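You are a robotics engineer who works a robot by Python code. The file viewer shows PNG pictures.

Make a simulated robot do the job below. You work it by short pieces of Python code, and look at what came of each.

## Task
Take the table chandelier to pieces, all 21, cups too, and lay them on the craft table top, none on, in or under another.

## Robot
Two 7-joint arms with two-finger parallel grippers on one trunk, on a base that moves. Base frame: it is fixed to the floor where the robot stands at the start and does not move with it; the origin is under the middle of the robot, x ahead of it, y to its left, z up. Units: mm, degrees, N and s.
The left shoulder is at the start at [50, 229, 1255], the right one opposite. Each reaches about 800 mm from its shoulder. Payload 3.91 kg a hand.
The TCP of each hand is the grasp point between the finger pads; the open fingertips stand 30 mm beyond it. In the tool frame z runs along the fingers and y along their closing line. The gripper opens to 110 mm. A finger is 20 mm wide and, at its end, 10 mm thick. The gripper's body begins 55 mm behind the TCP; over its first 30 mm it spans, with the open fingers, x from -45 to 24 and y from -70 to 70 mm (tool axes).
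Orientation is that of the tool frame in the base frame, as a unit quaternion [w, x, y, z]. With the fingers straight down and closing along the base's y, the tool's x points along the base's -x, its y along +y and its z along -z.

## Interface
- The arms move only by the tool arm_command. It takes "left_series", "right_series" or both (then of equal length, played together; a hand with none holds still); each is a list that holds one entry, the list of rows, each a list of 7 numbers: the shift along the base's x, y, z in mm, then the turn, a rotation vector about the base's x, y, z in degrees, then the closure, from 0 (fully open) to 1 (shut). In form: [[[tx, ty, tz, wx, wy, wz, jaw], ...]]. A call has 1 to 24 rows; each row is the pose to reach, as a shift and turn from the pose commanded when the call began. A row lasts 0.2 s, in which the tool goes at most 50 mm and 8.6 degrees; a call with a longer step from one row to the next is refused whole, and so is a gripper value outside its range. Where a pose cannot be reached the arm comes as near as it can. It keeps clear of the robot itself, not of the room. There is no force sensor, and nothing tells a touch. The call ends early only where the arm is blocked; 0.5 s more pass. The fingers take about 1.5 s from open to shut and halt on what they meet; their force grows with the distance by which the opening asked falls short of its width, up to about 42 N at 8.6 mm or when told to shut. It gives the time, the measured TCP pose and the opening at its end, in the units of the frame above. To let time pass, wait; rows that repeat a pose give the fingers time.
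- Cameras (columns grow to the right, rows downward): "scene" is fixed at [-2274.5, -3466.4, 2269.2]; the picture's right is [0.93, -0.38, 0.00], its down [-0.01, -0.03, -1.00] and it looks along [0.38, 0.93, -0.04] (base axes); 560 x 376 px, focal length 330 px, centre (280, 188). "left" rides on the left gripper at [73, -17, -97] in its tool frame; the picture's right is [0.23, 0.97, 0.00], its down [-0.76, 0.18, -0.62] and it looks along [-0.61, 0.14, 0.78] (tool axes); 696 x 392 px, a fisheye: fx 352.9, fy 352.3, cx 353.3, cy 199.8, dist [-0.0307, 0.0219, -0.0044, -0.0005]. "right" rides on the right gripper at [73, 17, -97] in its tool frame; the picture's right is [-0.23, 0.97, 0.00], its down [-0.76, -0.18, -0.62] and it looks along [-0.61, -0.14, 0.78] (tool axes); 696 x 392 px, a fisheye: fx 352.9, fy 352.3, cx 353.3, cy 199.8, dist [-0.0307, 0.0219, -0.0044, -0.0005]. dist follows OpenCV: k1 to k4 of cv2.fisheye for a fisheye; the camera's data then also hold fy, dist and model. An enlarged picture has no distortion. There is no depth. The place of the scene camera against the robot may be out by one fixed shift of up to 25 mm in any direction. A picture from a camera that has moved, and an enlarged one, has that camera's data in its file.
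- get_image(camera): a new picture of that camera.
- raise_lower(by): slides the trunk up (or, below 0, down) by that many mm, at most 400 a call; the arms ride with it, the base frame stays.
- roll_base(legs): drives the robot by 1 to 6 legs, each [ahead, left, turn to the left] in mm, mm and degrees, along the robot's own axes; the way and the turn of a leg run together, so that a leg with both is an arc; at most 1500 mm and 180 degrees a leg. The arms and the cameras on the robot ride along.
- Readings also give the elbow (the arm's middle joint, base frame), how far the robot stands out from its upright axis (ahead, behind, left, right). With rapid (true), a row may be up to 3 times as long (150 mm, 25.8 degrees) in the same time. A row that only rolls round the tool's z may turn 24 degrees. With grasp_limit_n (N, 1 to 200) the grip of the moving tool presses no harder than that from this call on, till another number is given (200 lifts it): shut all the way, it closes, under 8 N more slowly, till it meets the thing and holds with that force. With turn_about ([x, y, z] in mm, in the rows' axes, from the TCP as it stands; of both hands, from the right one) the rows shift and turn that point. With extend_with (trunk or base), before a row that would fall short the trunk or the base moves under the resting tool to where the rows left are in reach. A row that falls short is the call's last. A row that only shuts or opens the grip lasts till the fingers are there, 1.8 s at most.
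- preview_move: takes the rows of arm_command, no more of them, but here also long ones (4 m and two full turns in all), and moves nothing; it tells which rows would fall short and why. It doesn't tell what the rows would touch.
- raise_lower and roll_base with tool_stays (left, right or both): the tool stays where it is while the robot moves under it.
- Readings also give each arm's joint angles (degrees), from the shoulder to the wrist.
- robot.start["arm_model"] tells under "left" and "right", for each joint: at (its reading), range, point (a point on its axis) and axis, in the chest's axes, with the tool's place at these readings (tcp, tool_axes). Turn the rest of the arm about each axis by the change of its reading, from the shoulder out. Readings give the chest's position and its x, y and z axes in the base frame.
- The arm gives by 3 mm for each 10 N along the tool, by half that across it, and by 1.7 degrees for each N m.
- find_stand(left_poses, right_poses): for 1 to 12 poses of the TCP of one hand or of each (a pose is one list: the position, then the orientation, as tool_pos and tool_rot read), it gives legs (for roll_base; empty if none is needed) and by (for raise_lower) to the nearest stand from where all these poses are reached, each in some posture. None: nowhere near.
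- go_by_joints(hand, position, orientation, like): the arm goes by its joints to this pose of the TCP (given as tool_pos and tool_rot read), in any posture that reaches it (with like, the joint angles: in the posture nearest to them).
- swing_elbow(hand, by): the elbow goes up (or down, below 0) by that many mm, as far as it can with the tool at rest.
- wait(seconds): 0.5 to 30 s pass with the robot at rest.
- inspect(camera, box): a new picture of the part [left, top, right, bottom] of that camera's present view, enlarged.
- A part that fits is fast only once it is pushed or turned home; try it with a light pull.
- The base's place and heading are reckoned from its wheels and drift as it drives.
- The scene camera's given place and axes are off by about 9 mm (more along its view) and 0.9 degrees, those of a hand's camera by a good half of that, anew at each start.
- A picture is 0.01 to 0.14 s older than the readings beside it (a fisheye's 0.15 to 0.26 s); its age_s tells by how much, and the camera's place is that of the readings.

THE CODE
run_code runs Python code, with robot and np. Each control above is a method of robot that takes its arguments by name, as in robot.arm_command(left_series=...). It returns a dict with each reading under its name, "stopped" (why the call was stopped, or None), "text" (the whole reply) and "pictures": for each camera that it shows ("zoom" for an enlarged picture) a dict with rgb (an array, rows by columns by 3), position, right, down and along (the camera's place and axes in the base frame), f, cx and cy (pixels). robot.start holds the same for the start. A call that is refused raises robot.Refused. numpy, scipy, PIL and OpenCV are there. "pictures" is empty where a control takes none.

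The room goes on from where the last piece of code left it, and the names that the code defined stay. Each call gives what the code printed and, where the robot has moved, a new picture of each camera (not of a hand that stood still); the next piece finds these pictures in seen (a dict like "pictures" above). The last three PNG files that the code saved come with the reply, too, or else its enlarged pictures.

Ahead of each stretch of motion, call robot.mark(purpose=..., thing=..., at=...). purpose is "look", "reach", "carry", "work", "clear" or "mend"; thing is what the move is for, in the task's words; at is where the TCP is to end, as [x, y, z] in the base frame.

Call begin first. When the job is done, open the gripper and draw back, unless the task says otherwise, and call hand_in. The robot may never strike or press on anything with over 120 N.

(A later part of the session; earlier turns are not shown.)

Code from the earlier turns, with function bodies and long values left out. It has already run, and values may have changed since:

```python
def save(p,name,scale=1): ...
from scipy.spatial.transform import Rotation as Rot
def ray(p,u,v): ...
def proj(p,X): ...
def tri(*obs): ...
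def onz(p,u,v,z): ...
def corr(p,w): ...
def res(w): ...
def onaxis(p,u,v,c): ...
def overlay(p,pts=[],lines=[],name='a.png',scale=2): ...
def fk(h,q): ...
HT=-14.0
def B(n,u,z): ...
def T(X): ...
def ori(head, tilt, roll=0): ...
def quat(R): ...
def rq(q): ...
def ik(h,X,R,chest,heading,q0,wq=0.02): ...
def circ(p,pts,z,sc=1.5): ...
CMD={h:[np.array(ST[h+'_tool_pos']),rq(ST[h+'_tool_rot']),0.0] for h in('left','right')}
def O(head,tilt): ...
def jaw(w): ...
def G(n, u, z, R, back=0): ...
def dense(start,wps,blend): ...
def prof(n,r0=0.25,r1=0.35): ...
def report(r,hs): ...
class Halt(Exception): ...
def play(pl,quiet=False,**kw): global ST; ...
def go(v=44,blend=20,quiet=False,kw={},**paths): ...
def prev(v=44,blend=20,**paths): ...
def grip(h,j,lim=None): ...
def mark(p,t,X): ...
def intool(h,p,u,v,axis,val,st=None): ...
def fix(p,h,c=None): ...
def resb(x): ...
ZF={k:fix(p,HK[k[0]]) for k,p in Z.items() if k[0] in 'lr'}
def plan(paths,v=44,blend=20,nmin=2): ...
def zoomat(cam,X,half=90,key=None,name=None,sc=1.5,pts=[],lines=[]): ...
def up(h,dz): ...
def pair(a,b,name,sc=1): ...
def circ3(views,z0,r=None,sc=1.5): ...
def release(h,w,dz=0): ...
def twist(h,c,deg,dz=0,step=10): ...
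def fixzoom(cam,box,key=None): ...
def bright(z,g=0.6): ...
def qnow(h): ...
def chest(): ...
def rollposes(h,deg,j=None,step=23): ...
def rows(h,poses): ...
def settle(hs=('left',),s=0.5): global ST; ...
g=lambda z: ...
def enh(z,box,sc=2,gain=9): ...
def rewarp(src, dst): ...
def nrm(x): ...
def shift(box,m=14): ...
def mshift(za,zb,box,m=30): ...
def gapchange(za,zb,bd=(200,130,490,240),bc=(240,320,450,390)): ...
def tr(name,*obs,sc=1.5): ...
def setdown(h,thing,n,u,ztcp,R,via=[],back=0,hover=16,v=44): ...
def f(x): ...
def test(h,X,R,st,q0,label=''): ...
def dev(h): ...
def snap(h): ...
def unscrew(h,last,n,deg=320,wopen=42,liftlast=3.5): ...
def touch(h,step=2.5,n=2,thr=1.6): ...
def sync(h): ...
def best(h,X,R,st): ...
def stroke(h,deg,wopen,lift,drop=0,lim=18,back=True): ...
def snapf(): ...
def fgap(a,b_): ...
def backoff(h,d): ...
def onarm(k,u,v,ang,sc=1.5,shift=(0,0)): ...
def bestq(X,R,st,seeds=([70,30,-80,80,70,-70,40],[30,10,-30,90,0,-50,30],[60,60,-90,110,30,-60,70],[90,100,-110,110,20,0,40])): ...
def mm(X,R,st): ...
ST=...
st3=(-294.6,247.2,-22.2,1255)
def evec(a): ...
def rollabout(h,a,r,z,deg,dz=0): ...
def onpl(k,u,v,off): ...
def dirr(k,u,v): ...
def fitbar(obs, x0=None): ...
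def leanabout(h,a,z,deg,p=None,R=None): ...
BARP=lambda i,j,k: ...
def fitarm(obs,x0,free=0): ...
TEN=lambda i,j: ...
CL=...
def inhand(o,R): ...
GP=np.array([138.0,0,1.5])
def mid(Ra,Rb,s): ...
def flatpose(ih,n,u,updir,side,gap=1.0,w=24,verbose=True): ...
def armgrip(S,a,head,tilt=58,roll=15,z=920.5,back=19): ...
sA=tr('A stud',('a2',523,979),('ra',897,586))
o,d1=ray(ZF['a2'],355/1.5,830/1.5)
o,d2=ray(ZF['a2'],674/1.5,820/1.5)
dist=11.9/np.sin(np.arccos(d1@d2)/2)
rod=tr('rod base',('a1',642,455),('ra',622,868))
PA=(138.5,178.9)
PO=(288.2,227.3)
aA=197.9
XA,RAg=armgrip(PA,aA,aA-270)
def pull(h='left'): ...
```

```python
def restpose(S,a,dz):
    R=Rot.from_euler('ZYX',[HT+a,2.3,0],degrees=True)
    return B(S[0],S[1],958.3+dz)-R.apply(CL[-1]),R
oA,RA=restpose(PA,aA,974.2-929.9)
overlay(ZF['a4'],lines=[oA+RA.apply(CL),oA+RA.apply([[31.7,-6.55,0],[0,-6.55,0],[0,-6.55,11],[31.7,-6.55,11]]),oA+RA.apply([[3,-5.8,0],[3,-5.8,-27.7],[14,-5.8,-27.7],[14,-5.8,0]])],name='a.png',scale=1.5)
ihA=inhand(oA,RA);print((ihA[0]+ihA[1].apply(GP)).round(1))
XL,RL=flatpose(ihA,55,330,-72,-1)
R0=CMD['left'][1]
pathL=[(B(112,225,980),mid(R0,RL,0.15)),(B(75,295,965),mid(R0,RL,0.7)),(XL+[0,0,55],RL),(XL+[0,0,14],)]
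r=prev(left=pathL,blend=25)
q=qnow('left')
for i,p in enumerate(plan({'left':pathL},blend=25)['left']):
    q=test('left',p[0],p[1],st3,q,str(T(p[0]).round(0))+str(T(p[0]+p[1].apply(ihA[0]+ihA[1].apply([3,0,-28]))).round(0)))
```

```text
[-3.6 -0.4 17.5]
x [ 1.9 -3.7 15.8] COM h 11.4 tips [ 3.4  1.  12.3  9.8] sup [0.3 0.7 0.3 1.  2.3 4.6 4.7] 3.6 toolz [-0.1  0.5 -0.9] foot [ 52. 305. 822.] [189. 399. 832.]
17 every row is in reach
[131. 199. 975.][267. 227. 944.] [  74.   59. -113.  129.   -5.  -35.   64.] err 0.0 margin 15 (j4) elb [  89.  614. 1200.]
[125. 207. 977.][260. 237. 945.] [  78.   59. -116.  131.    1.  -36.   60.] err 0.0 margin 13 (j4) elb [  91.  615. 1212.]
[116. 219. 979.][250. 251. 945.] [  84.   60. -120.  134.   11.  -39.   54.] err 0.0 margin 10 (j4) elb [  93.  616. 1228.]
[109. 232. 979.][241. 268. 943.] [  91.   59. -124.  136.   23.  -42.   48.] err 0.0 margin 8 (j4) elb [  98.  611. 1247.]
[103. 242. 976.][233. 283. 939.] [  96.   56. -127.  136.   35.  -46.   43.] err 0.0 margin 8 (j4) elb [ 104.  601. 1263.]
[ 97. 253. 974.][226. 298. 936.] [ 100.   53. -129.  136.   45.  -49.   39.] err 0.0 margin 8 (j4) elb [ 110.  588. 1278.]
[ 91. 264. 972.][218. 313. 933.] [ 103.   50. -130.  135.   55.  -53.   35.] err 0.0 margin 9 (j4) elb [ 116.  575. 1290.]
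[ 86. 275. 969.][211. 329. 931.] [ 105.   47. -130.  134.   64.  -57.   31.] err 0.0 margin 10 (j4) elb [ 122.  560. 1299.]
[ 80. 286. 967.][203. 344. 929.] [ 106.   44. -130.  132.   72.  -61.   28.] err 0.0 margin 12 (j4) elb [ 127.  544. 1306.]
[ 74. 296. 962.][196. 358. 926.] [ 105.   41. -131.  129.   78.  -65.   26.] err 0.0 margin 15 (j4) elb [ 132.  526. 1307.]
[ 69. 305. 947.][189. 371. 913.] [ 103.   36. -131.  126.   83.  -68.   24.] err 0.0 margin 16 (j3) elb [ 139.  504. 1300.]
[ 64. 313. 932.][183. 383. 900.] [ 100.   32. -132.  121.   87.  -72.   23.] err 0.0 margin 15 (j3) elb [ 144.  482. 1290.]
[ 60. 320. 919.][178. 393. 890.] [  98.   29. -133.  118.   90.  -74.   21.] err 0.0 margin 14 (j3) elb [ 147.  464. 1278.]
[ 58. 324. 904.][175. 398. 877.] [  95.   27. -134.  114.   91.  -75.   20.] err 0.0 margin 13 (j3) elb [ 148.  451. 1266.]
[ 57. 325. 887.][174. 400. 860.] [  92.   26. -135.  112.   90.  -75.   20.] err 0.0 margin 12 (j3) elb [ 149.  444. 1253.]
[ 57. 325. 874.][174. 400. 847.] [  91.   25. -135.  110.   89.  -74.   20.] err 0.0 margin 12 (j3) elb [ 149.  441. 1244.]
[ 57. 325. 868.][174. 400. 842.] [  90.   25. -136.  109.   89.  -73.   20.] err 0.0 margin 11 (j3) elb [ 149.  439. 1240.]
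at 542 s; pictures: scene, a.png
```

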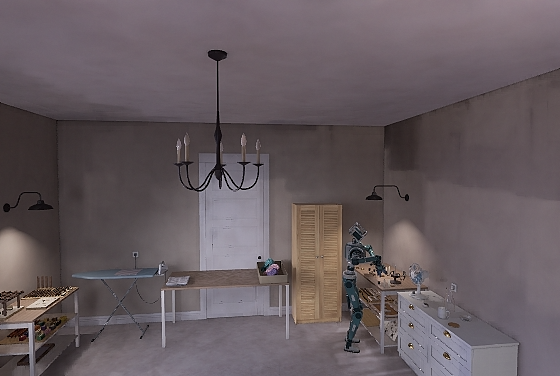

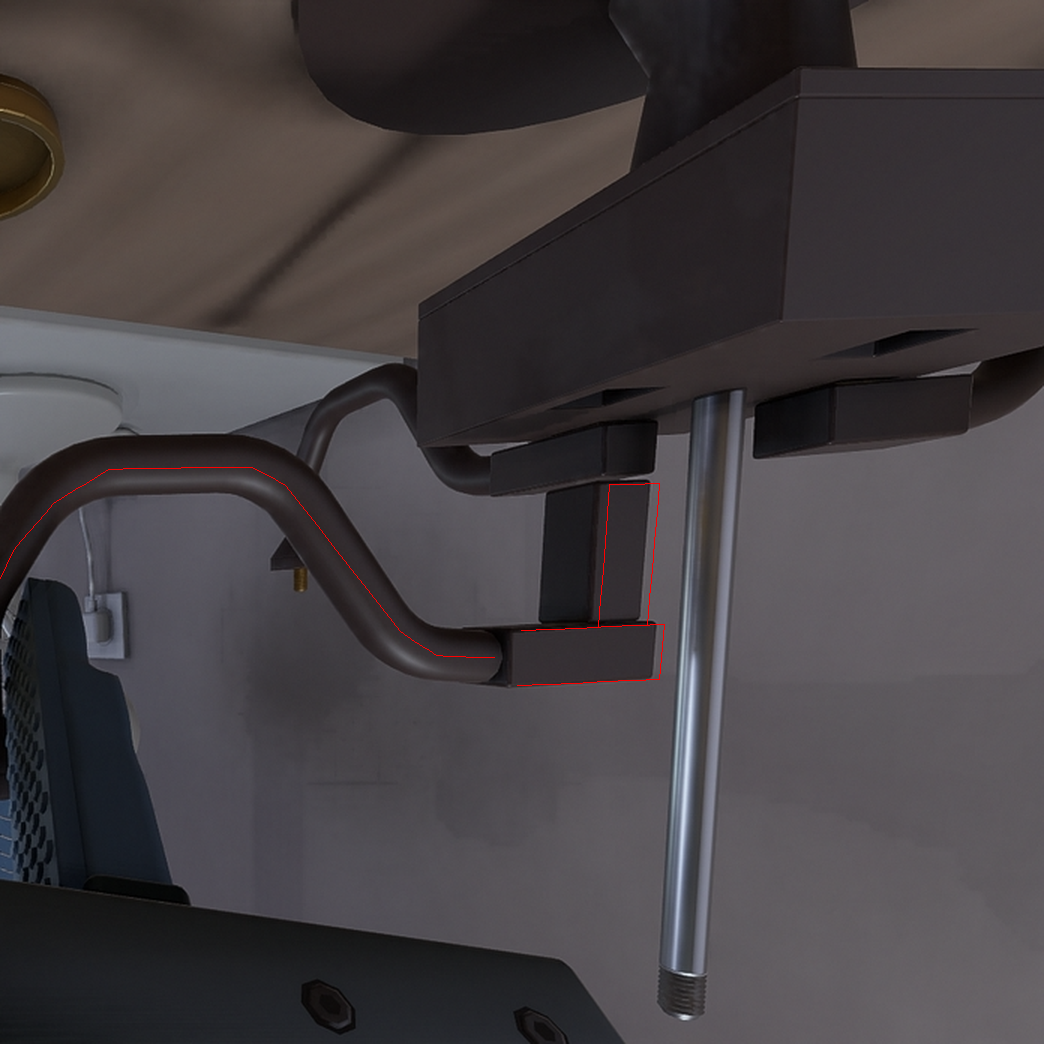

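```python
def hovercheck(ih,key):
    oo=np.array(ST['left_tool_pos'])+rq(ST['left_tool_rot']).apply(ih[0]);RR=rq(ST['left_tool_rot'])*ih[1]
    zoomat('left',oo+RR.apply([70,0,0]),175,key,'a.png',lines=[oo+RR.apply(CL)])
mark('carry','arm',XL)
go(left=pathL,blend=25,v=38,quiet=True);settle()
hovercheck(ihA,'a5')
```

```text
left T [ 57.2 325.9 868.7] dev [0.3 1.2 0.5] [0.1 0.2 0.2] w 13.4 q [  83.   30. -126.  109.   83.  -82.   19.] elb [ 144.  468. 1209.] t 546.5
at 547 s; pictures: scene, left, a.png
```

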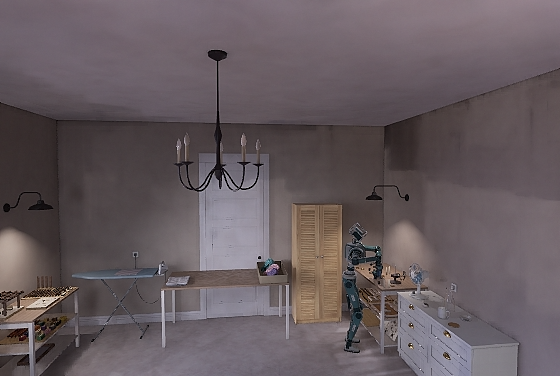

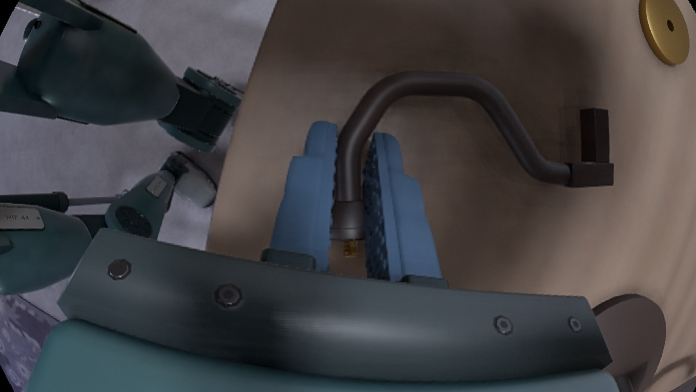

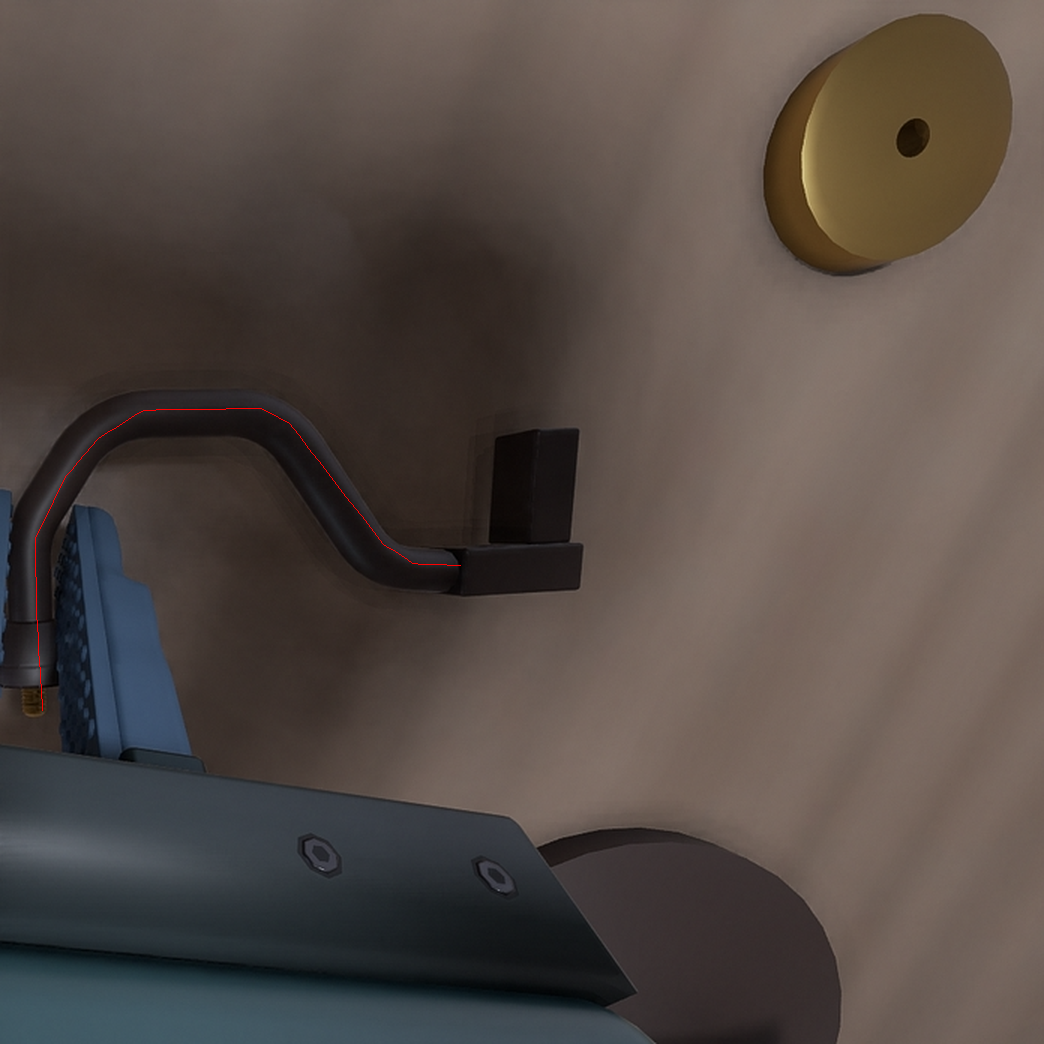

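```python
go(left=[(XL,)],v=8)
mark('clear','arm',XL)
release('left',34)
PC=(437.5,277.9);aC=18.5
XC,RCg=armgrip(PC,aC,aC-90)
R0=CMD['left'][1]
pathC=[(backoff('left',40),R0,jaw(36)),(B(150,355,975),mid(R0,RCg,0.3)),(B(350,365,1000),mid(R0,RCg,0.85)),(XC-RCg.apply([0,0,52]),RCg)]
r=prev(left=pathC,blend=30)
q=qnow('left')
for i,p in enumerate(plan({'left':pathC+[(XC,)]},blend=30)['left']):
    q=test('left',p[0],p[1],st3,q,str(T(p[0]).round(0))+str(T(p[0]+p[1].apply([73,-17,-97])).round(0)))
test('left',XC+[0,0,45],RCg,st3,q,'lifted');
```

```text
left T [ 56.7 325.5 854.4] dev [-0.2  0.8  0.2] [0.1 0.1 0.2] w 13.4 q [  81.   29. -127.  107.   82.  -80.   19.] elb [ 141.  460. 1199.] t 547.2
18 every row is in reach
[ 58. 320. 863.][ 47. 335. 984.] [  82.   29. -126.  108.   83.  -81.   19.] err 0.0 margin 21 (j3) elb [ 144.  462. 1205.]
[ 61. 313. 879.][  50.  329. 1000.] [  84.   29. -125.  109.   85.  -83.   19.] err 0.0 margin 22 (j3) elb [ 145.  463. 1214.]
[ 72. 312. 898.][  59.  334. 1018.] [  87.   32. -123.  111.   86.  -82.   18.] err 0.0 margin 24 (j3) elb [ 145.  478. 1228.]
[ 93. 323. 920.][  78.  357. 1037.] [  90.   40. -122.  115.   85.  -80.   14.] err 0.0 margin 25 (j3) elb [ 138.  521. 1246.]
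[118. 337. 944.][ 101.  385. 1056.] [  94.   50. -120.  117.   86.  -77.    7.] err 0.0 margin 27 (j3) elb [ 121.  569. 1260.]
[144. 350. 967.][ 123.  412. 1071.] [  97.   58. -118.  117.   88.  -74.    0.] err 0.0 margin 27 (j4) elb [  99.  609. 1267.]
[173. 356. 978.][ 148.  430. 1073.] [  97.   63. -116.  114.   91.  -69.   -7.] err 0.0 margin 30 (j4) elb [  83.  631. 1266.]
[204. 358. 982.][ 175.  442. 1066.] [  96.   66. -114.  108.   95.  -64.  -15.] err 0.0 margin 33 (j3) elb [  74.  642. 1262.]
[234. 359. 986.][ 202.  452. 1058.] [  94.   68. -111.  102.  101.  -59.  -23.] err 0.0 margin 36 (j3) elb [  69.  648. 1257.]
[265. 361. 989.][ 228.  461. 1049.] [  91.   68. -108.   95.  110.  -55.  -32.] err 0.0 margin 39 (j3) elb [  68.  649. 1251.]
[296. 362. 993.][ 255.  468. 1039.] [  87.   67. -105.   88.  119.  -52.  -42.] err 0.0 margin 42 (j3) elb [  70.  647. 1243.]
[327. 364. 997.][ 281.  473. 1029.] [  82.   66. -100.   79.  130.  -51.  -52.] err 0.0 margin 34 (j5) elb [  75.  640. 1231.]
[360. 361. 993.][ 309.  471. 1011.] [ 76.  62. -94.  69. 140. -52. -62.] err 0.0 margin 24 (j5) elb [  86.  623. 1214.]
[391. 350. 977.][338. 460. 983.] [ 70.  54. -89.  55. 147. -54. -71.] err 0.0 margin 17 (j5) elb [ 101.  592. 1189.]
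[415. 338. 961.][359. 448. 959.] [ 67.  46. -85.  40. 152. -59. -78.] err 0.0 margin 12 (j5) elb [ 113.  554. 1166.]
[426. 323. 949.][370. 432. 944.] [ 66.  39. -84.  29. 154. -62. -81.] err 0.0 margin 10 (j5) elb [ 121.  519. 1153.]
[430. 308. 939.][373. 417. 934.] [ 66.  34. -83.  22. 154. -64. -83.] err 0.0 margin 10 (j5) elb [ 124.  493. 1146.]
[432. 298. 933.][375. 407. 927.] [ 66.  29. -83.  15. 154. -66. -85.] err 0.0 margin 10 (j5) elb [ 126.  469. 1142.]
[432. 293. 930.][376. 402. 924.] [ 66.  26. -83.   8. 155. -69. -86.] err 0.4 margin 6 (j4) elb [ 126.  448. 1139.]
lifted         [ 69.  38. -85.  33. 152. -59. -76.] err 0.0 margin 12 (j5) elb [ 127.  514. 1166.]
at 548 s; pictures: scene, left
```

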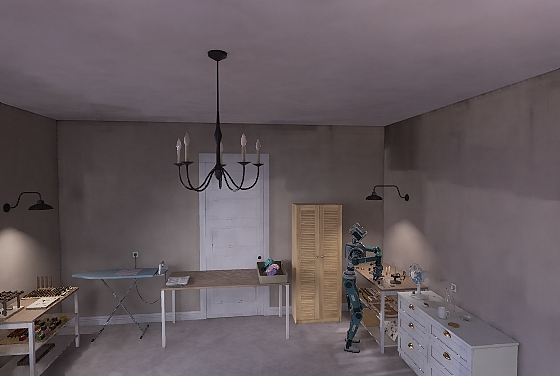

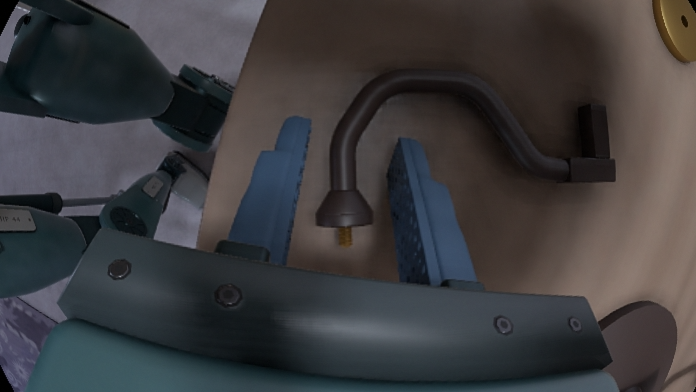

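```python
XC,RCg=armgrip(PC,aC,-60)
pathC=[(backoff('left',40),R0,jaw(36)),(B(150,355,975),mid(R0,RCg,0.3)),(B(340,360,998),mid(R0,RCg,0.85)),(XC-RCg.apply([0,0,52]),RCg)]
r=prev(left=pathC+[(XC,)],blend=30)
q=qnow('left')
for i,p in enumerate(plan({'left':pathC+[(XC,)]},blend=30)['left']):
    q,e,P=ik('left',p[0],p[1],B(st3[0],st3[1],1255),HT+st3[2],q)
print(q.round(0),e)
if 'every row' in r['text'] and q[3]>20:
    mark('reach','arm',XC)
    go(left=pathC,blend=30,quiet=True);settle()
    zoomat('left',B(PC[0]-70,PC[1]-25,915),165,'c1','a.png',pts=[B(*PC,958.5),B(*PO,1061)])
    zoomat('left',B(*PC,928),70,'c2','b.png',pts=[B(*PC,958.5)])
    zoomat('right',B(*PC,940),40,'rc','c.png',pts=[B(*PC,958.5)])
```

```text
19 every row is in reach
[ 64.  42. -83.  45. 147. -41. -67.] 0.0007306603926939222
left T [416.1 333.  959.1] dev [ 1.6  0.5 -0.8] [ 0.2 -0.1 -0. ] w 36.4 q [ 63.  52. -81.  56. 143. -42. -63.] elb [  95.  584. 1165.] t 552.6
at 553 s; pictures: scene, left, a.png, b.png, c.png
```

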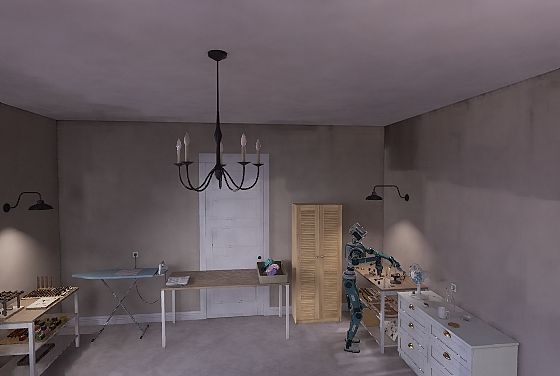

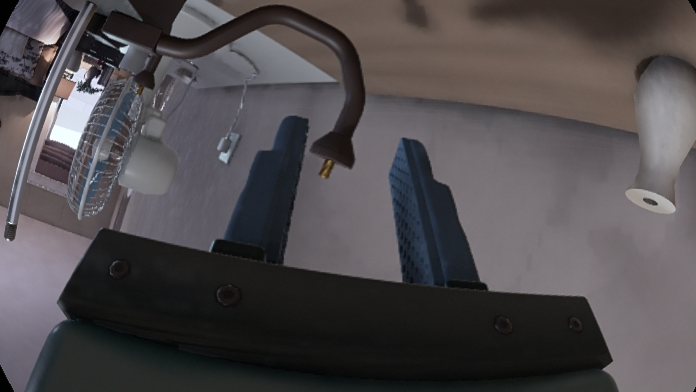

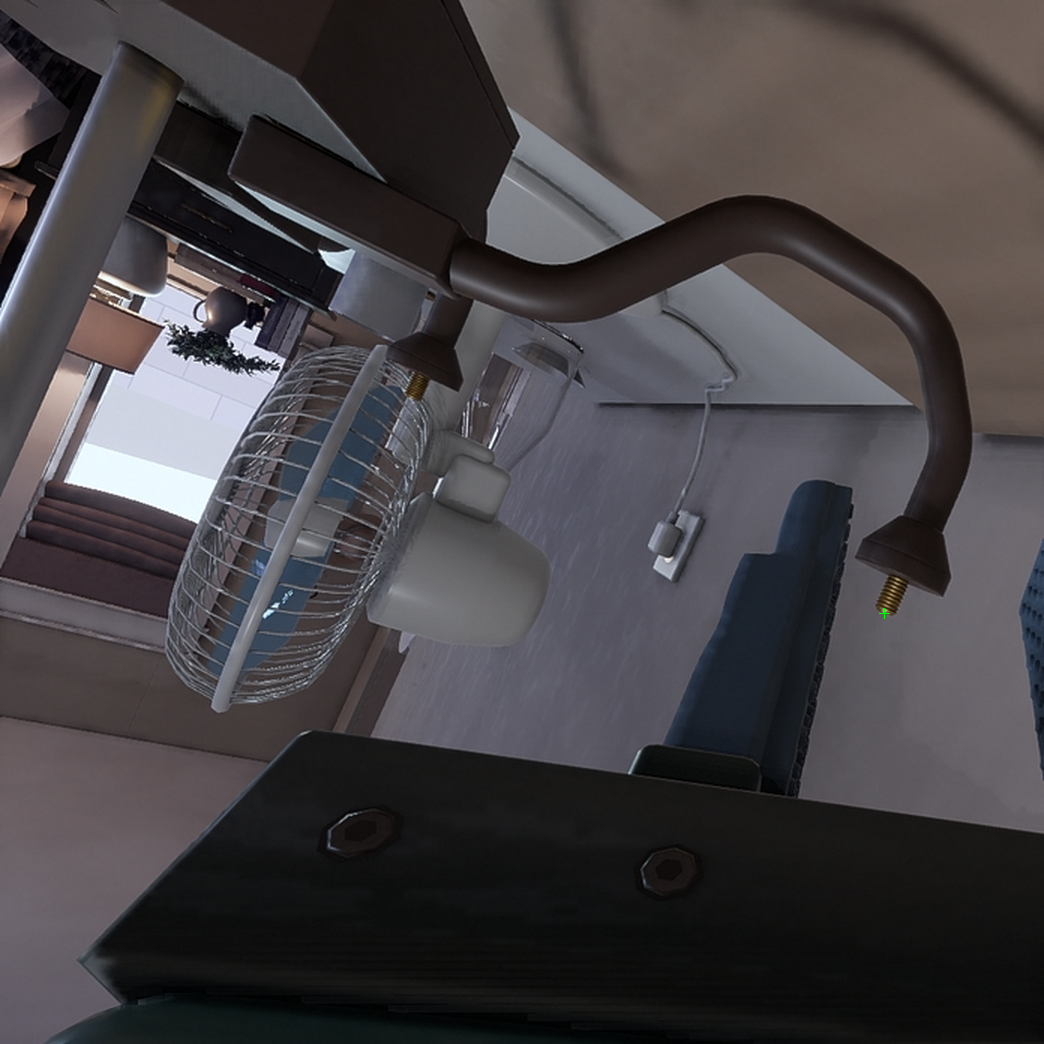

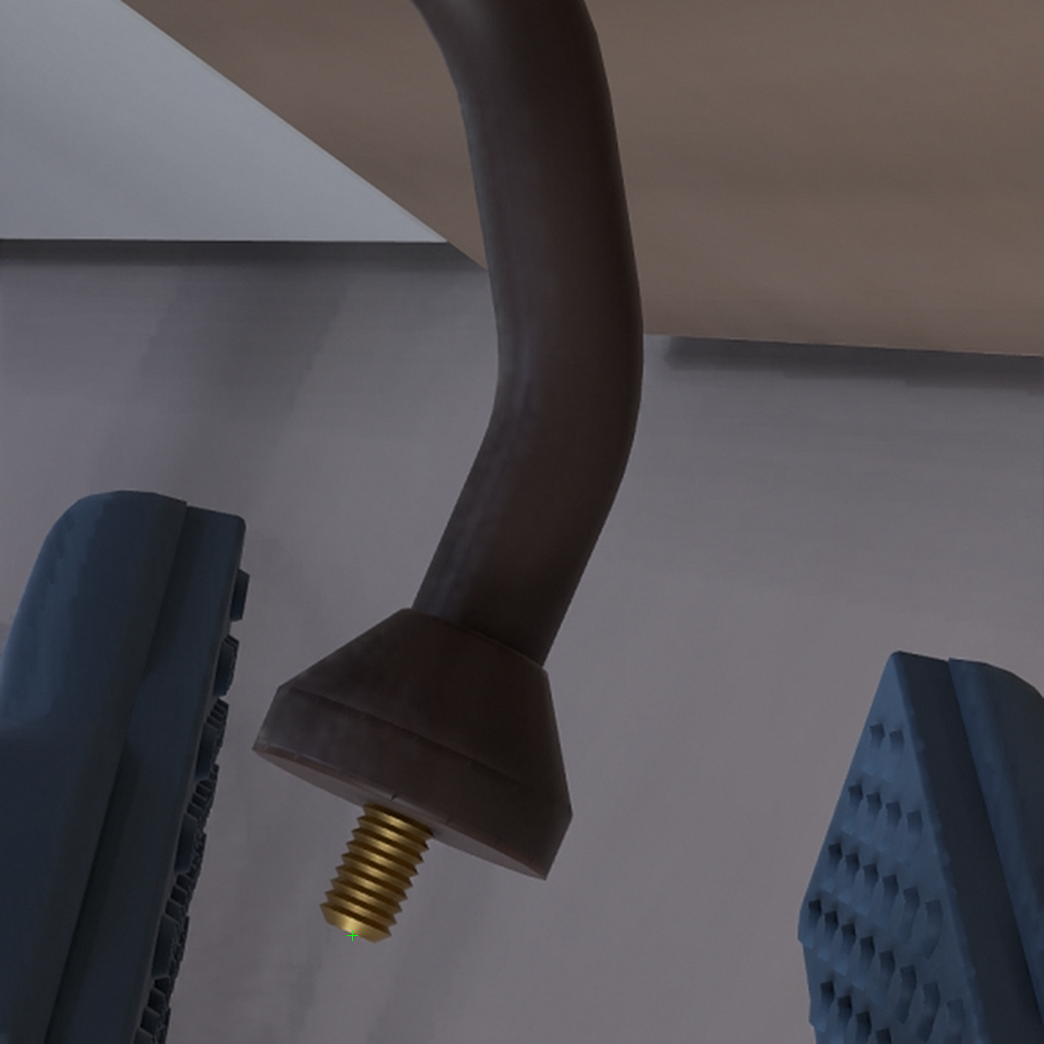

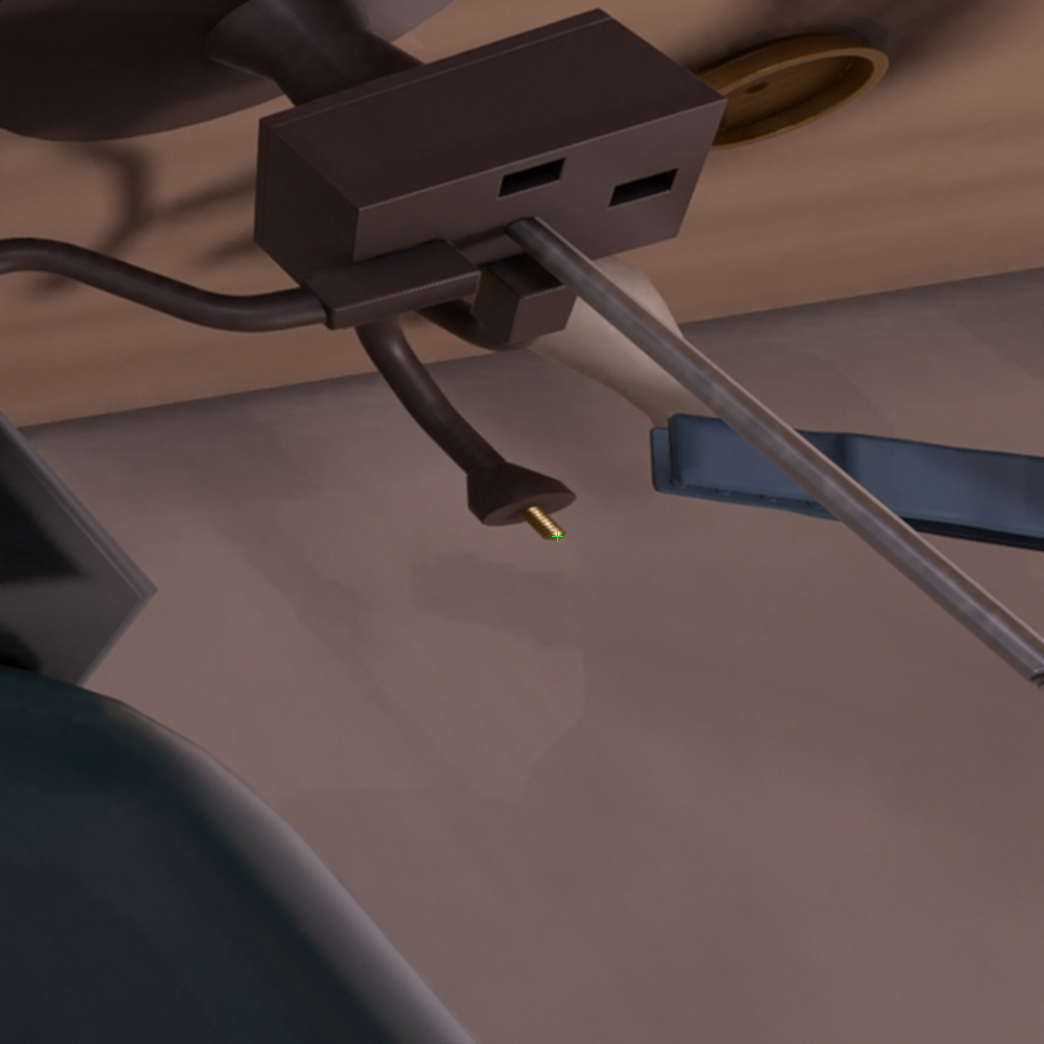

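```python
sC=tr('C stud',('c2',354,932),('rc',556,537));sD=tr('D stud',('c1',412,397),('a4',300,590))
PC=tuple(sC[:2]);XC,RCg=armgrip(PC,aC,-60)
go(left=[(XC-RCg.apply([0,0,22]),RCg),(XC,)],v=25)
grip('left',1.0,30)
z0=ST['left_tool_pos'][2]
ok=12<ST['left_width']<15 and np.abs(dev('left')).max()<3
print(ok and pull());settle()
oA,RA=restpose(PC,aC,ST['left_tool_pos'][2]-z0)
def armlines(oA,RA,s): return [oA+RA.apply(CL),oA+RA.apply([[31.7,s*6.55,0],[0,s*6.55,0],[0,s*6.55,11],[31.7,s*6.55,11]]),oA+RA.apply([[3,s*5.8,0],[3,s*5.8,-27.7],[14,s*5.8,-27.7],[14,s*5.8,0]])]
zoomat('left',oA+RA.apply([70,0,0]),175,'c3','a.png',lines=armlines(oA,RA,1))
zoomat('right',oA+RA.apply([70,0,0]),40,'rc2','c.png',lines=armlines(oA,RA,1))
```

```text
C stud T [437.8 277.5 958.3] [0.1, 0.1]
D stud T [337.7  76.6 958.2] [0.2, 0.2]
left T [427.2 293.4 931.5] dev [-2.6  1.9  0.4] [ 0.2 -0.1 -0. ] w 36.4 q [ 60.  42. -75.  44. 139. -43. -65.] elb [ 109.  537. 1142.] t 553.6
left T [430.5 294.  930.6] dev [ 0.6  2.5 -0.5] [-0.2  0.3  0.3] w 13.5 q [ 60.  42. -75.  44. 140. -43. -65.] elb [ 108.  532. 1142.] t 554.9
left T [429.6 294.  946.5] dev [-0.7  1.  -1.6] [-0.  -0.1  0.3] w 13.4 q [ 61.  44. -75.  47. 138. -42. -62.] elb [ 106.  544. 1147.] t 555.9
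left T [429.9 294.  959.7] dev [-0.4  1.  -1.4] [-0.  -0.1  0.3] w 13.4 q [ 62.  45. -76.  50. 137. -42. -60.] elb [ 108.  552. 1158.] t 556.7
left T [431.  293.9 974.5] dev [ 0.8  0.9 -0.6] [-0.  -0.1  0. ] w 13.4 q [ 64.  46. -76.  52. 136. -42. -57.] elb [ 110.  559. 1160.] t 557.4
True
left T [431.1 294.  974.5] dev [ 0.9  1.  -0.6] [0.  0.  0.3] w 13.4 q [ 64.  46. -76.  52. 136. -42. -57.] elb [ 110.  559. 1160.] t 557.9
at 558 s; pictures: scene, left, a.png, c.png
```

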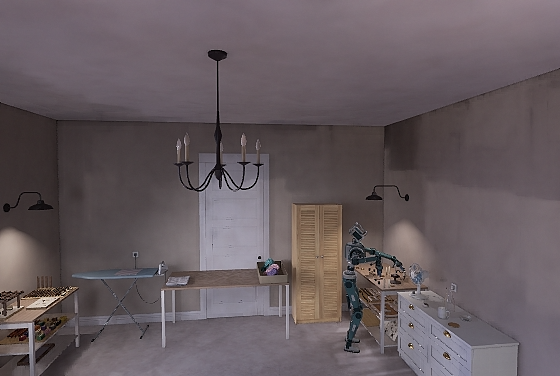

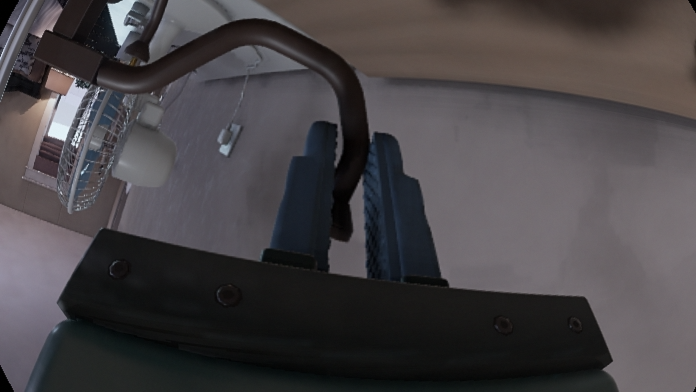

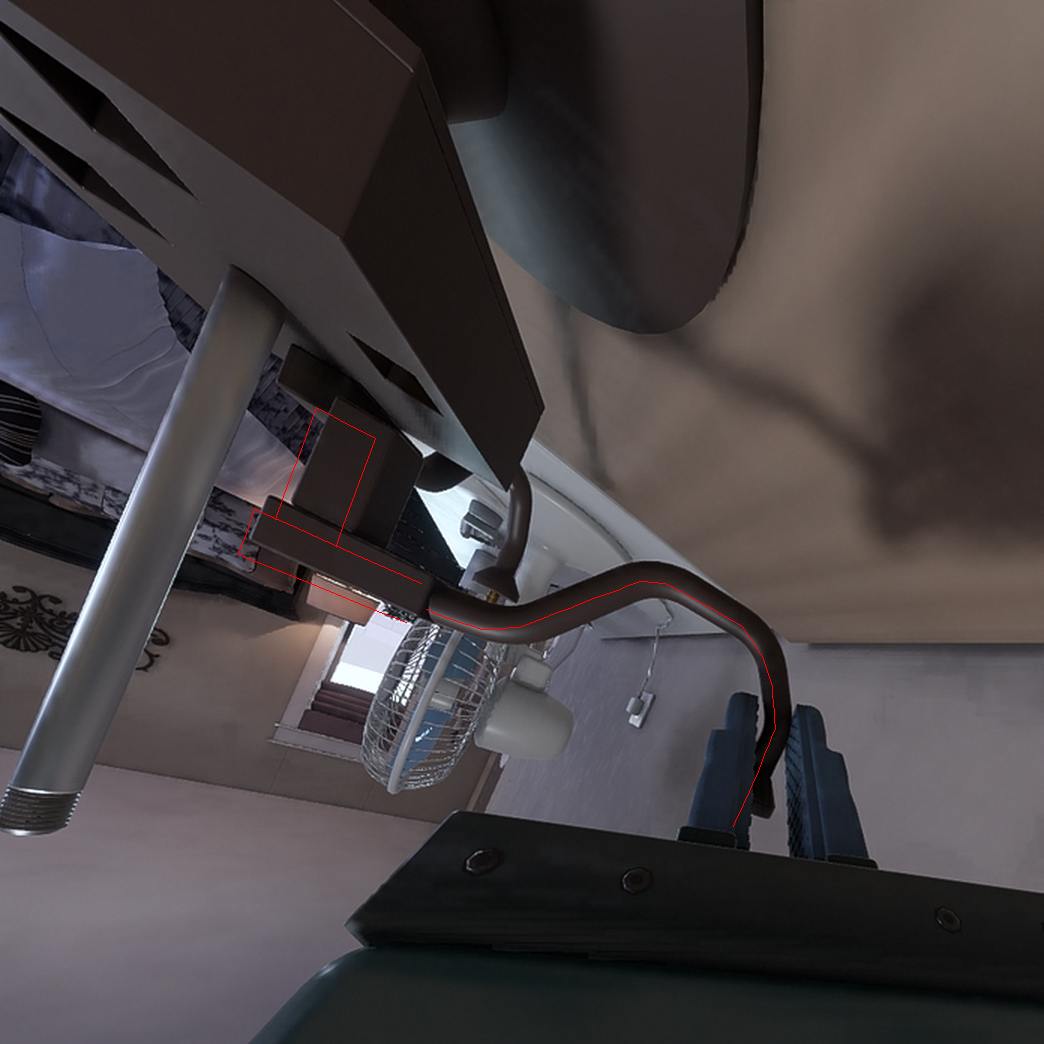

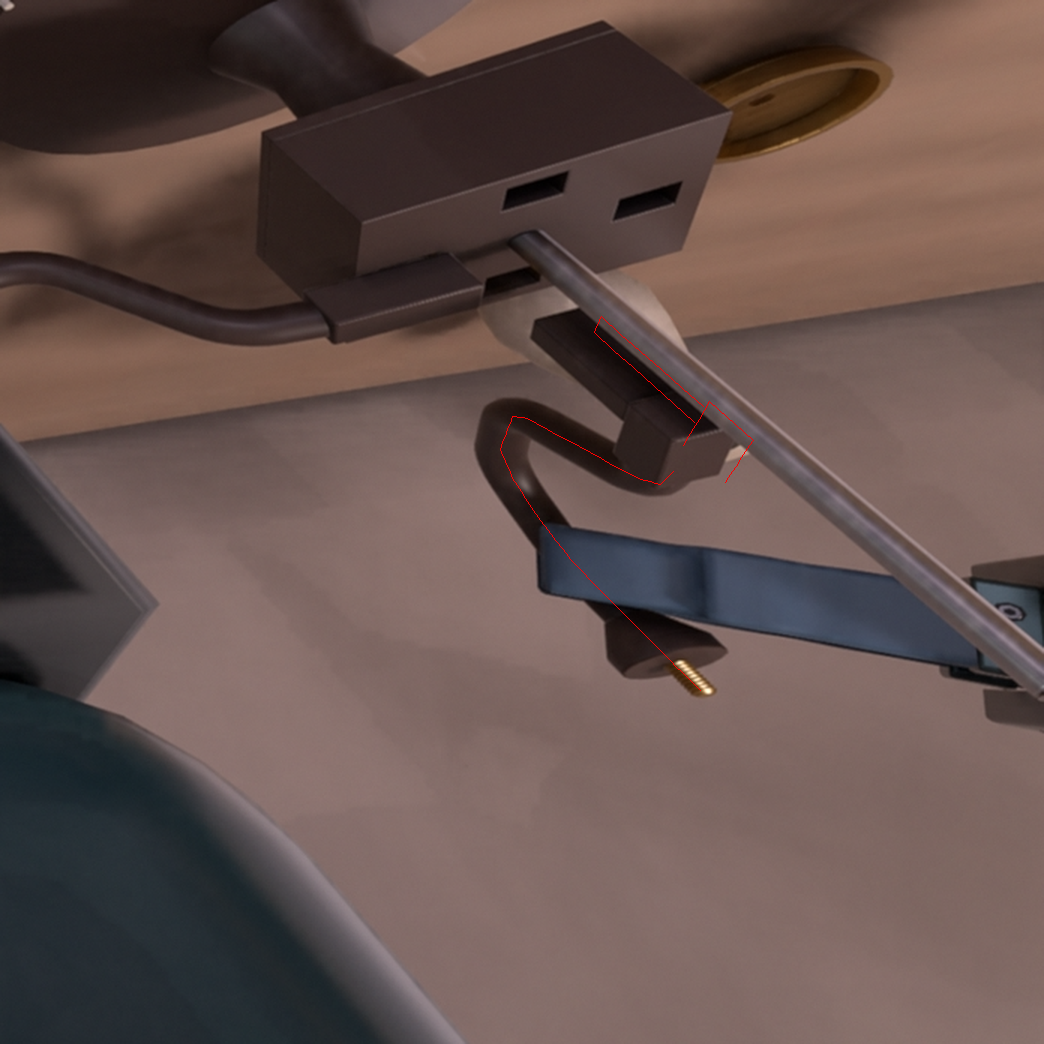

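```python
oA,RA=restpose((PC[0]+0.5,PC[1]),aC+2,ST['left_tool_pos'][2]-z0-0.5)
ihC=inhand(oA,RA);print((ihC[0]+ihC[1].apply(GP)).round(1))
XL,RL=flatpose(ihC,178,487,-72,+1)
R0=CMD['left'][1]
pathL=[(B(420,345,985),mid(R0,RL,0.15)),(B(270,435,970),mid(R0,RL,0.72)),(XL+[0,0,55],RL),(XL+[0,0,14],)]
r=prev(left=pathL,blend=28)
q=qnow('left');mn=99
for i,p in enumerate(plan({'left':pathL},blend=28)['left']):
    q=test('left',p[0],p[1],st3,q,str(T(p[0]).round(0))+str(T(p[0]+p[1].apply(ihC[0]+ihC[1].apply([3,0,-28]))).round(0)))
if 'every row' in r['text']:
    mark('carry','arm',XL)
    go(left=pathL,blend=28,v=38,quiet=True);settle()
    hovercheck(ihC,'c5')
```

```text
[-3.4 -2.  19. ]
x [-2.   4.3 17.2] COM h 12.2 tips [ 1.  10.4  9.6 19. ] sup [0.3 0.7 0.3 1.1 2.7 6.  6.1] 3.9 toolz [-0.1  0.5 -0.8] foot [ 42. 435. 822.] [187. 512. 834.]
17 every row is in reach
[429. 300. 976.][306. 237. 944.] [ 66.  48. -78.  54. 134. -43. -54.] err 0.0 margin 30 (j5) elb [ 110.  562. 1166.]
[426. 314. 979.][303. 253. 945.] [ 68.  50. -81.  56. 130. -44. -50.] err 0.0 margin 34 (j5) elb [ 109.  571. 1177.]
[421. 335. 983.][297. 277. 947.] [ 71.  52. -85.  58. 126. -46. -45.] err 0.0 margin 38 (j5) elb [ 107.  582. 1191.]
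[406. 353. 984.][281. 300. 945.] [ 75.  55. -90.  64. 118. -48. -37.] err 0.0 margin 46 (j5) elb [ 103.  596. 1207.]
[384. 367. 981.][257. 318. 941.] [ 79.  58. -94.  71. 110. -50. -27.] err 0.0 margin 53 (j3) elb [  97.  608. 1220.]
[362. 380. 979.][233. 337. 937.] [ 83.  60. -98.  77. 102. -54. -19.] err 0.0 margin 49 (j3) elb [  92.  617. 1230.]
[339. 394. 977.][209. 356. 935.] [  85.   62. -101.   83.   95.  -59.  -13.] err 0.0 margin 46 (j3) elb [  88.  624. 1238.]
[317. 407. 975.][185. 374. 932.] [  87.   63. -103.   87.   90.  -65.   -7.] err 0.0 margin 44 (j3) elb [  86.  628. 1243.]
[294. 420. 972.][162. 393. 931.] [  89.   63. -105.   92.   86.  -71.   -2.] err 0.0 margin 42 (j3) elb [  84.  630. 1247.]
[271. 434. 968.][137. 412. 929.] [  90.   63. -108.   96.   82.  -77.    2.] err 0.0 margin 38 (j6) elb [  84.  631. 1249.]
[245. 448. 954.][109. 430. 917.] [  89.   63. -111.   99.   79.  -82.    6.] err 0.0 margin 33 (j6) elb [  85.  629. 1246.]
[218. 461. 937.][ 81. 448. 902.] [  88.   62. -114.  102.   76.  -86.   11.] err 0.0 margin 29 (j6) elb [  87.  626. 1241.]
[196. 472. 922.][ 58. 463. 891.] [  86.   61. -116.  104.   74.  -89.   15.] err 0.0 margin 26 (j6) elb [  90.  621. 1235.]
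[183. 478. 906.][ 45. 471. 877.] [  84.   59. -118.  104.   72.  -90.   17.] err 0.0 margin 25 (j6) elb [  94.  615. 1228.]
[180. 480. 890.][ 41. 473. 860.] [  82.   58. -119.  102.   71.  -88.   18.] err 0.0 margin 27 (j6) elb [  97.  608. 1220.]
[179. 480. 877.][ 41. 473. 847.] [  80.   57. -119.  100.   71.  -87.   18.] err 0.0 margin 28 (j3) elb [  99.  604. 1214.]
[179. 480. 871.][ 41. 473. 842.] [  80.   56. -119.   99.   71.  -86.   18.] err 0.0 margin 28 (j3) elb [ 100.  602. 1212.]
left T [178.7 482.1 871.4] dev [-0.6  1.7  0.5] [-0.1 -0.2 -0.1] w 13.4 q [  81.   56. -122.   99.   71.  -84.   18.] elb [ 102.  598. 1217.] t 562.6
at 563 s; pictures: scene, left, a.png
```

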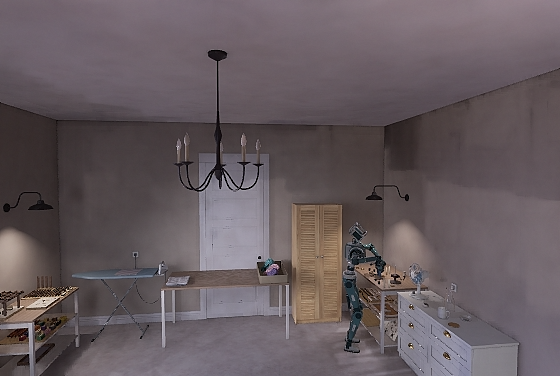

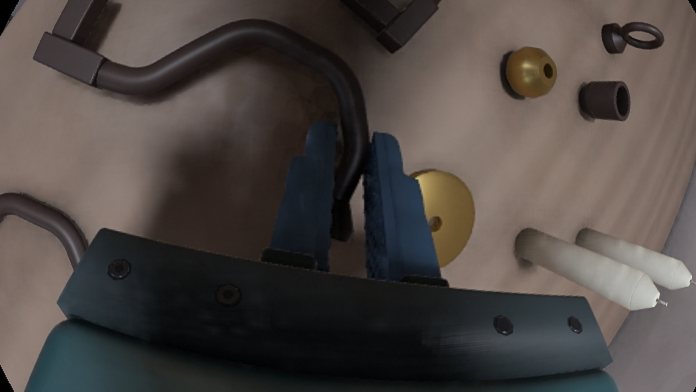

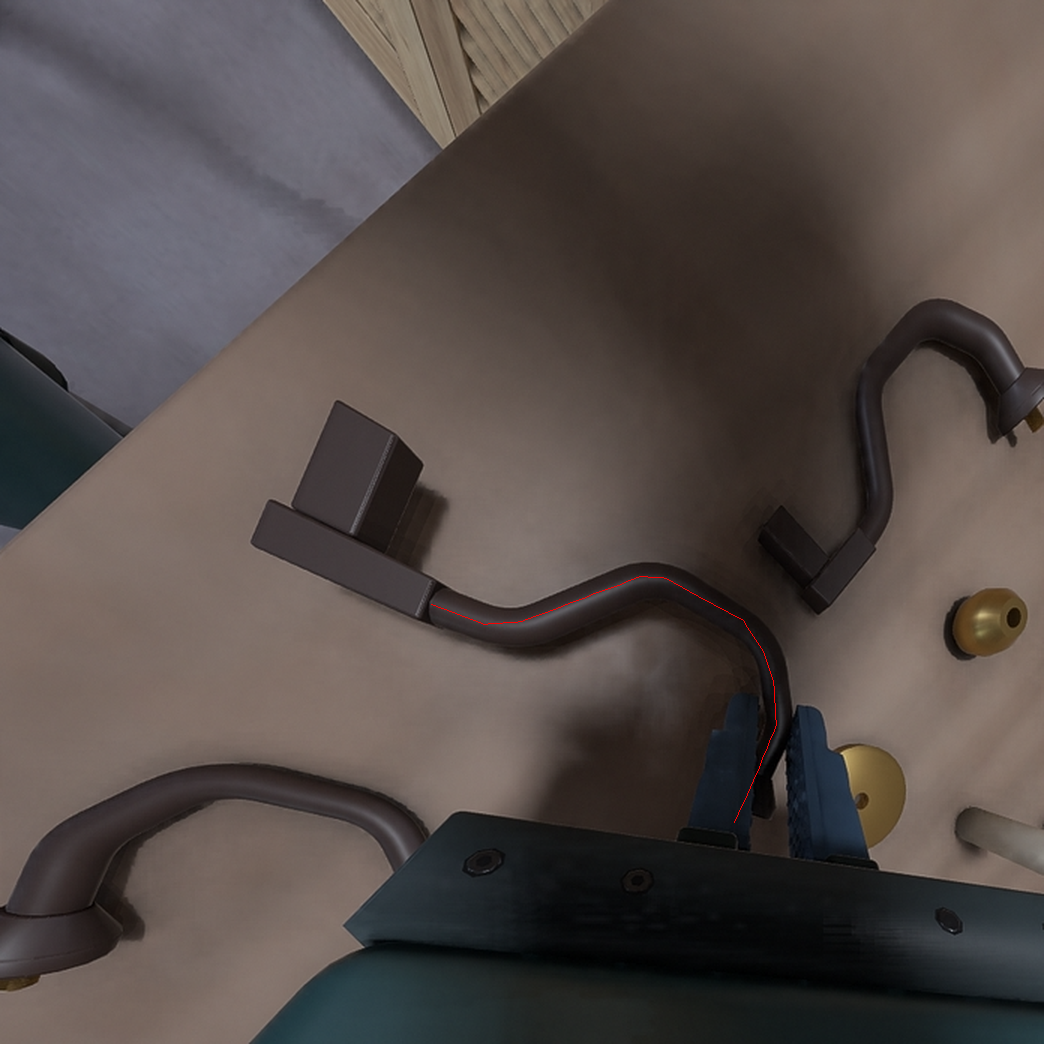

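```python
go(left=[(XL,)],v=8)
mark('clear','arm',XL)
release('left',34)
PD=tuple(sD[:2]);aD=np.degrees(np.arctan2(PD[1]-PO[1],PD[0]-PO[0]))+360;print(aD)
XD,RDg=armgrip(PD,aD,7)
R0=CMD['left'][1]
preD=XD-RDg.apply([0,0,32])+[0,0,28]
pathD=[(backoff('left',40),R0,jaw(38)),(B(170,330,985),mid(R0,RDg,0.4)),(B(225,125,1008),mid(R0,RDg,0.9)),(preD,RDg)]
r=prev(left=pathD+[(XD,)],blend=30)
q=qnow('left')
for i,p in enumerate(plan({'left':pathD+[(XD,)]},blend=30)['left']):
    q=test('left',p[0],p[1],st3,q,str(T(p[0]).round(0))+str(T(p[0]+p[1].apply([73,-17,-97])).round(0)))
test('left',XD+[0,0,45],RDg,st3,q,'lifted');
```

```text
left T [180.  481.4 857.5] dev [0.6 1.1 0.6] [-0.1 -0.2 -0.1] w 13.4 q [  79.   55. -122.   97.   70.  -83.   18.] elb [ 103.  593. 1210.] t 563.3
288.196059349387
20 every row is in reach
[180. 475. 865.][134. 466. 978.] [  80.   55. -121.   98.   71.  -85.   19.] err 0.0 margin 26 (j3) elb [ 105.  594. 1211.]
[181. 465. 879.][134. 456. 992.] [  82.   54. -120.  100.   72.  -87.   20.] err 0.0 margin 27 (j3) elb [ 106.  592. 1217.]
[181. 450. 897.][ 130.  441. 1008.] [  84.   54. -119.  103.   73.  -88.   23.] err 0.0 margin 27 (j6) elb [ 108.  591. 1224.]
[179. 427. 914.][ 119.  421. 1021.] [  85.   54. -117.  107.   72.  -89.   30.] err 0.0 margin 26 (j6) elb [ 109.  590. 1230.]
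[177. 400. 934.][ 105.  396. 1034.] [  87.   53. -115.  111.   70.  -90.   40.] err 0.0 margin 25 (j6) elb [ 112.  585. 1235.]
[174. 372. 954.][  92.  370. 1045.] [  88.   52. -113.  115.   68.  -91.   49.] err 0.0 margin 24 (j6) elb [ 117.  576. 1241.]
[172. 344. 974.][  80.  342. 1056.] [  89.   49. -111.  118.   66.  -93.   59.] err 0.0 margin 22 (j6) elb [ 124.  563. 1245.]
[175. 313. 987.][  75.  310. 1058.] [  89.   44. -109.  119.   64.  -95.   67.] err 0.0 margin 20 (j6) elb [ 132.  540. 1246.]
[184. 278. 991.][  77.  274. 1050.] [  89.   39. -108.  116.   60.  -96.   75.] err 0.0 margin 19 (j6) elb [ 141.  510. 1243.]
[193. 243. 995.][  81.  236. 1042.] [  88.   33. -107.  112.   56.  -97.   82.] err 0.0 margin 18 (j6) elb [ 146.  478. 1239.]
[203. 208. 999.][  86.  198. 1034.] [  87.   26. -107.  107.   52.  -98.   88.] err 0.0 margin 17 (j6) elb [ 148.  444. 1235.]
[ 212.  173. 1003.][  93.  158. 1025.] [  86.   20. -107.  102.   48. -100.   94.] err 0.0 margin 15 (j6) elb [ 146.  410. 1230.]
[ 222.  138. 1006.][ 102.  118. 1016.] [  86.   14. -107.   94.   44. -101.   98.] err 0.0 margin 14 (j6) elb [ 141.  376. 1225.]
[ 244.  110. 1000.][ 124.   86. 1002.] [  84.    8. -108.   85.   41.  -98.   99.] err 0.0 margin 17 (j6) elb [ 132.  347. 1217.]
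[270.  88. 988.][151.  62. 985.] [  82.    3. -109.   74.   38.  -94.   99.] err 0.0 margin 21 (j6) elb [ 122.  324. 1207.]
[291.  74. 976.][172.  45. 969.] [  80.   -0. -110.   64.   37.  -89.   98.] err 0.0 margin 23 (j2) elb [ 112.  306. 1195.]
[305.  70. 960.][186.  41. 952.] [  78.   -2. -111.   57.   36.  -85.   97.] err 0.0 margin 21 (j2) elb [ 105.  297. 1184.]
[314.  72. 946.][195.  43. 937.] [  76.   -3. -111.   53.   35.  -83.   97.] err 0.0 margin 20 (j2) elb [ 100.  293. 1175.]
[319.  74. 936.][200.  44. 927.] [  75.   -4. -112.   50.   34.  -81.   97.] err 0.0 margin 19 (j2) elb [  97.  291. 1169.]
[322.  75. 931.][203.  45. 923.] [  75.   -4. -112.   49.   34.  -80.   96.] err 0.0 margin 19 (j2) elb [  95.  290. 1166.]
lifted         [  80.   -1. -110.   56.   36.  -84.   95.] err 0.0 margin 22 (j2) elb [ 109.  301. 1193.]
at 564 s; pictures: scene, left
```

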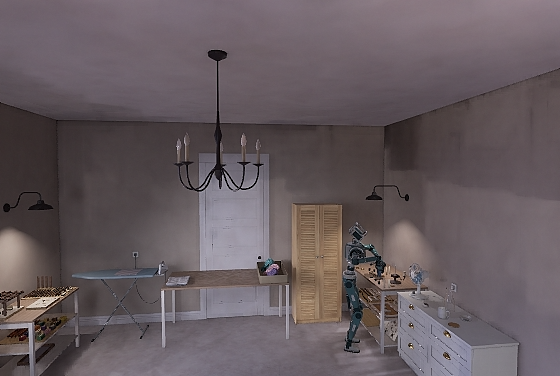

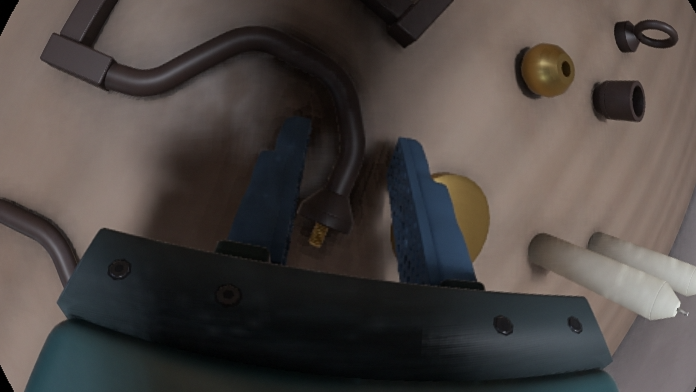

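```python
mark('reach','arm',XD)
go(left=pathD,blend=30,quiet=True);settle()
zoomat('left',B(*PD,935),70,'d2','b.png',pts=[B(*PD,958.3)])
z=robot.inspect(camera='scene',box=[365,250,425,295])['pictures']['zoom'];save(z,'c.png',2)
```

```text
left T [297.2  68.3 976.5] dev [ 0.9  1.5 -0.3] [ 0.1  0.2 -0.2] w 38.2 q [  79.   -2. -109.   60.   35.  -88.   97.] elb [ 108.  299. 1196.] t 568.6
at 569 s; pictures: scene, left, b.png, c.png
```

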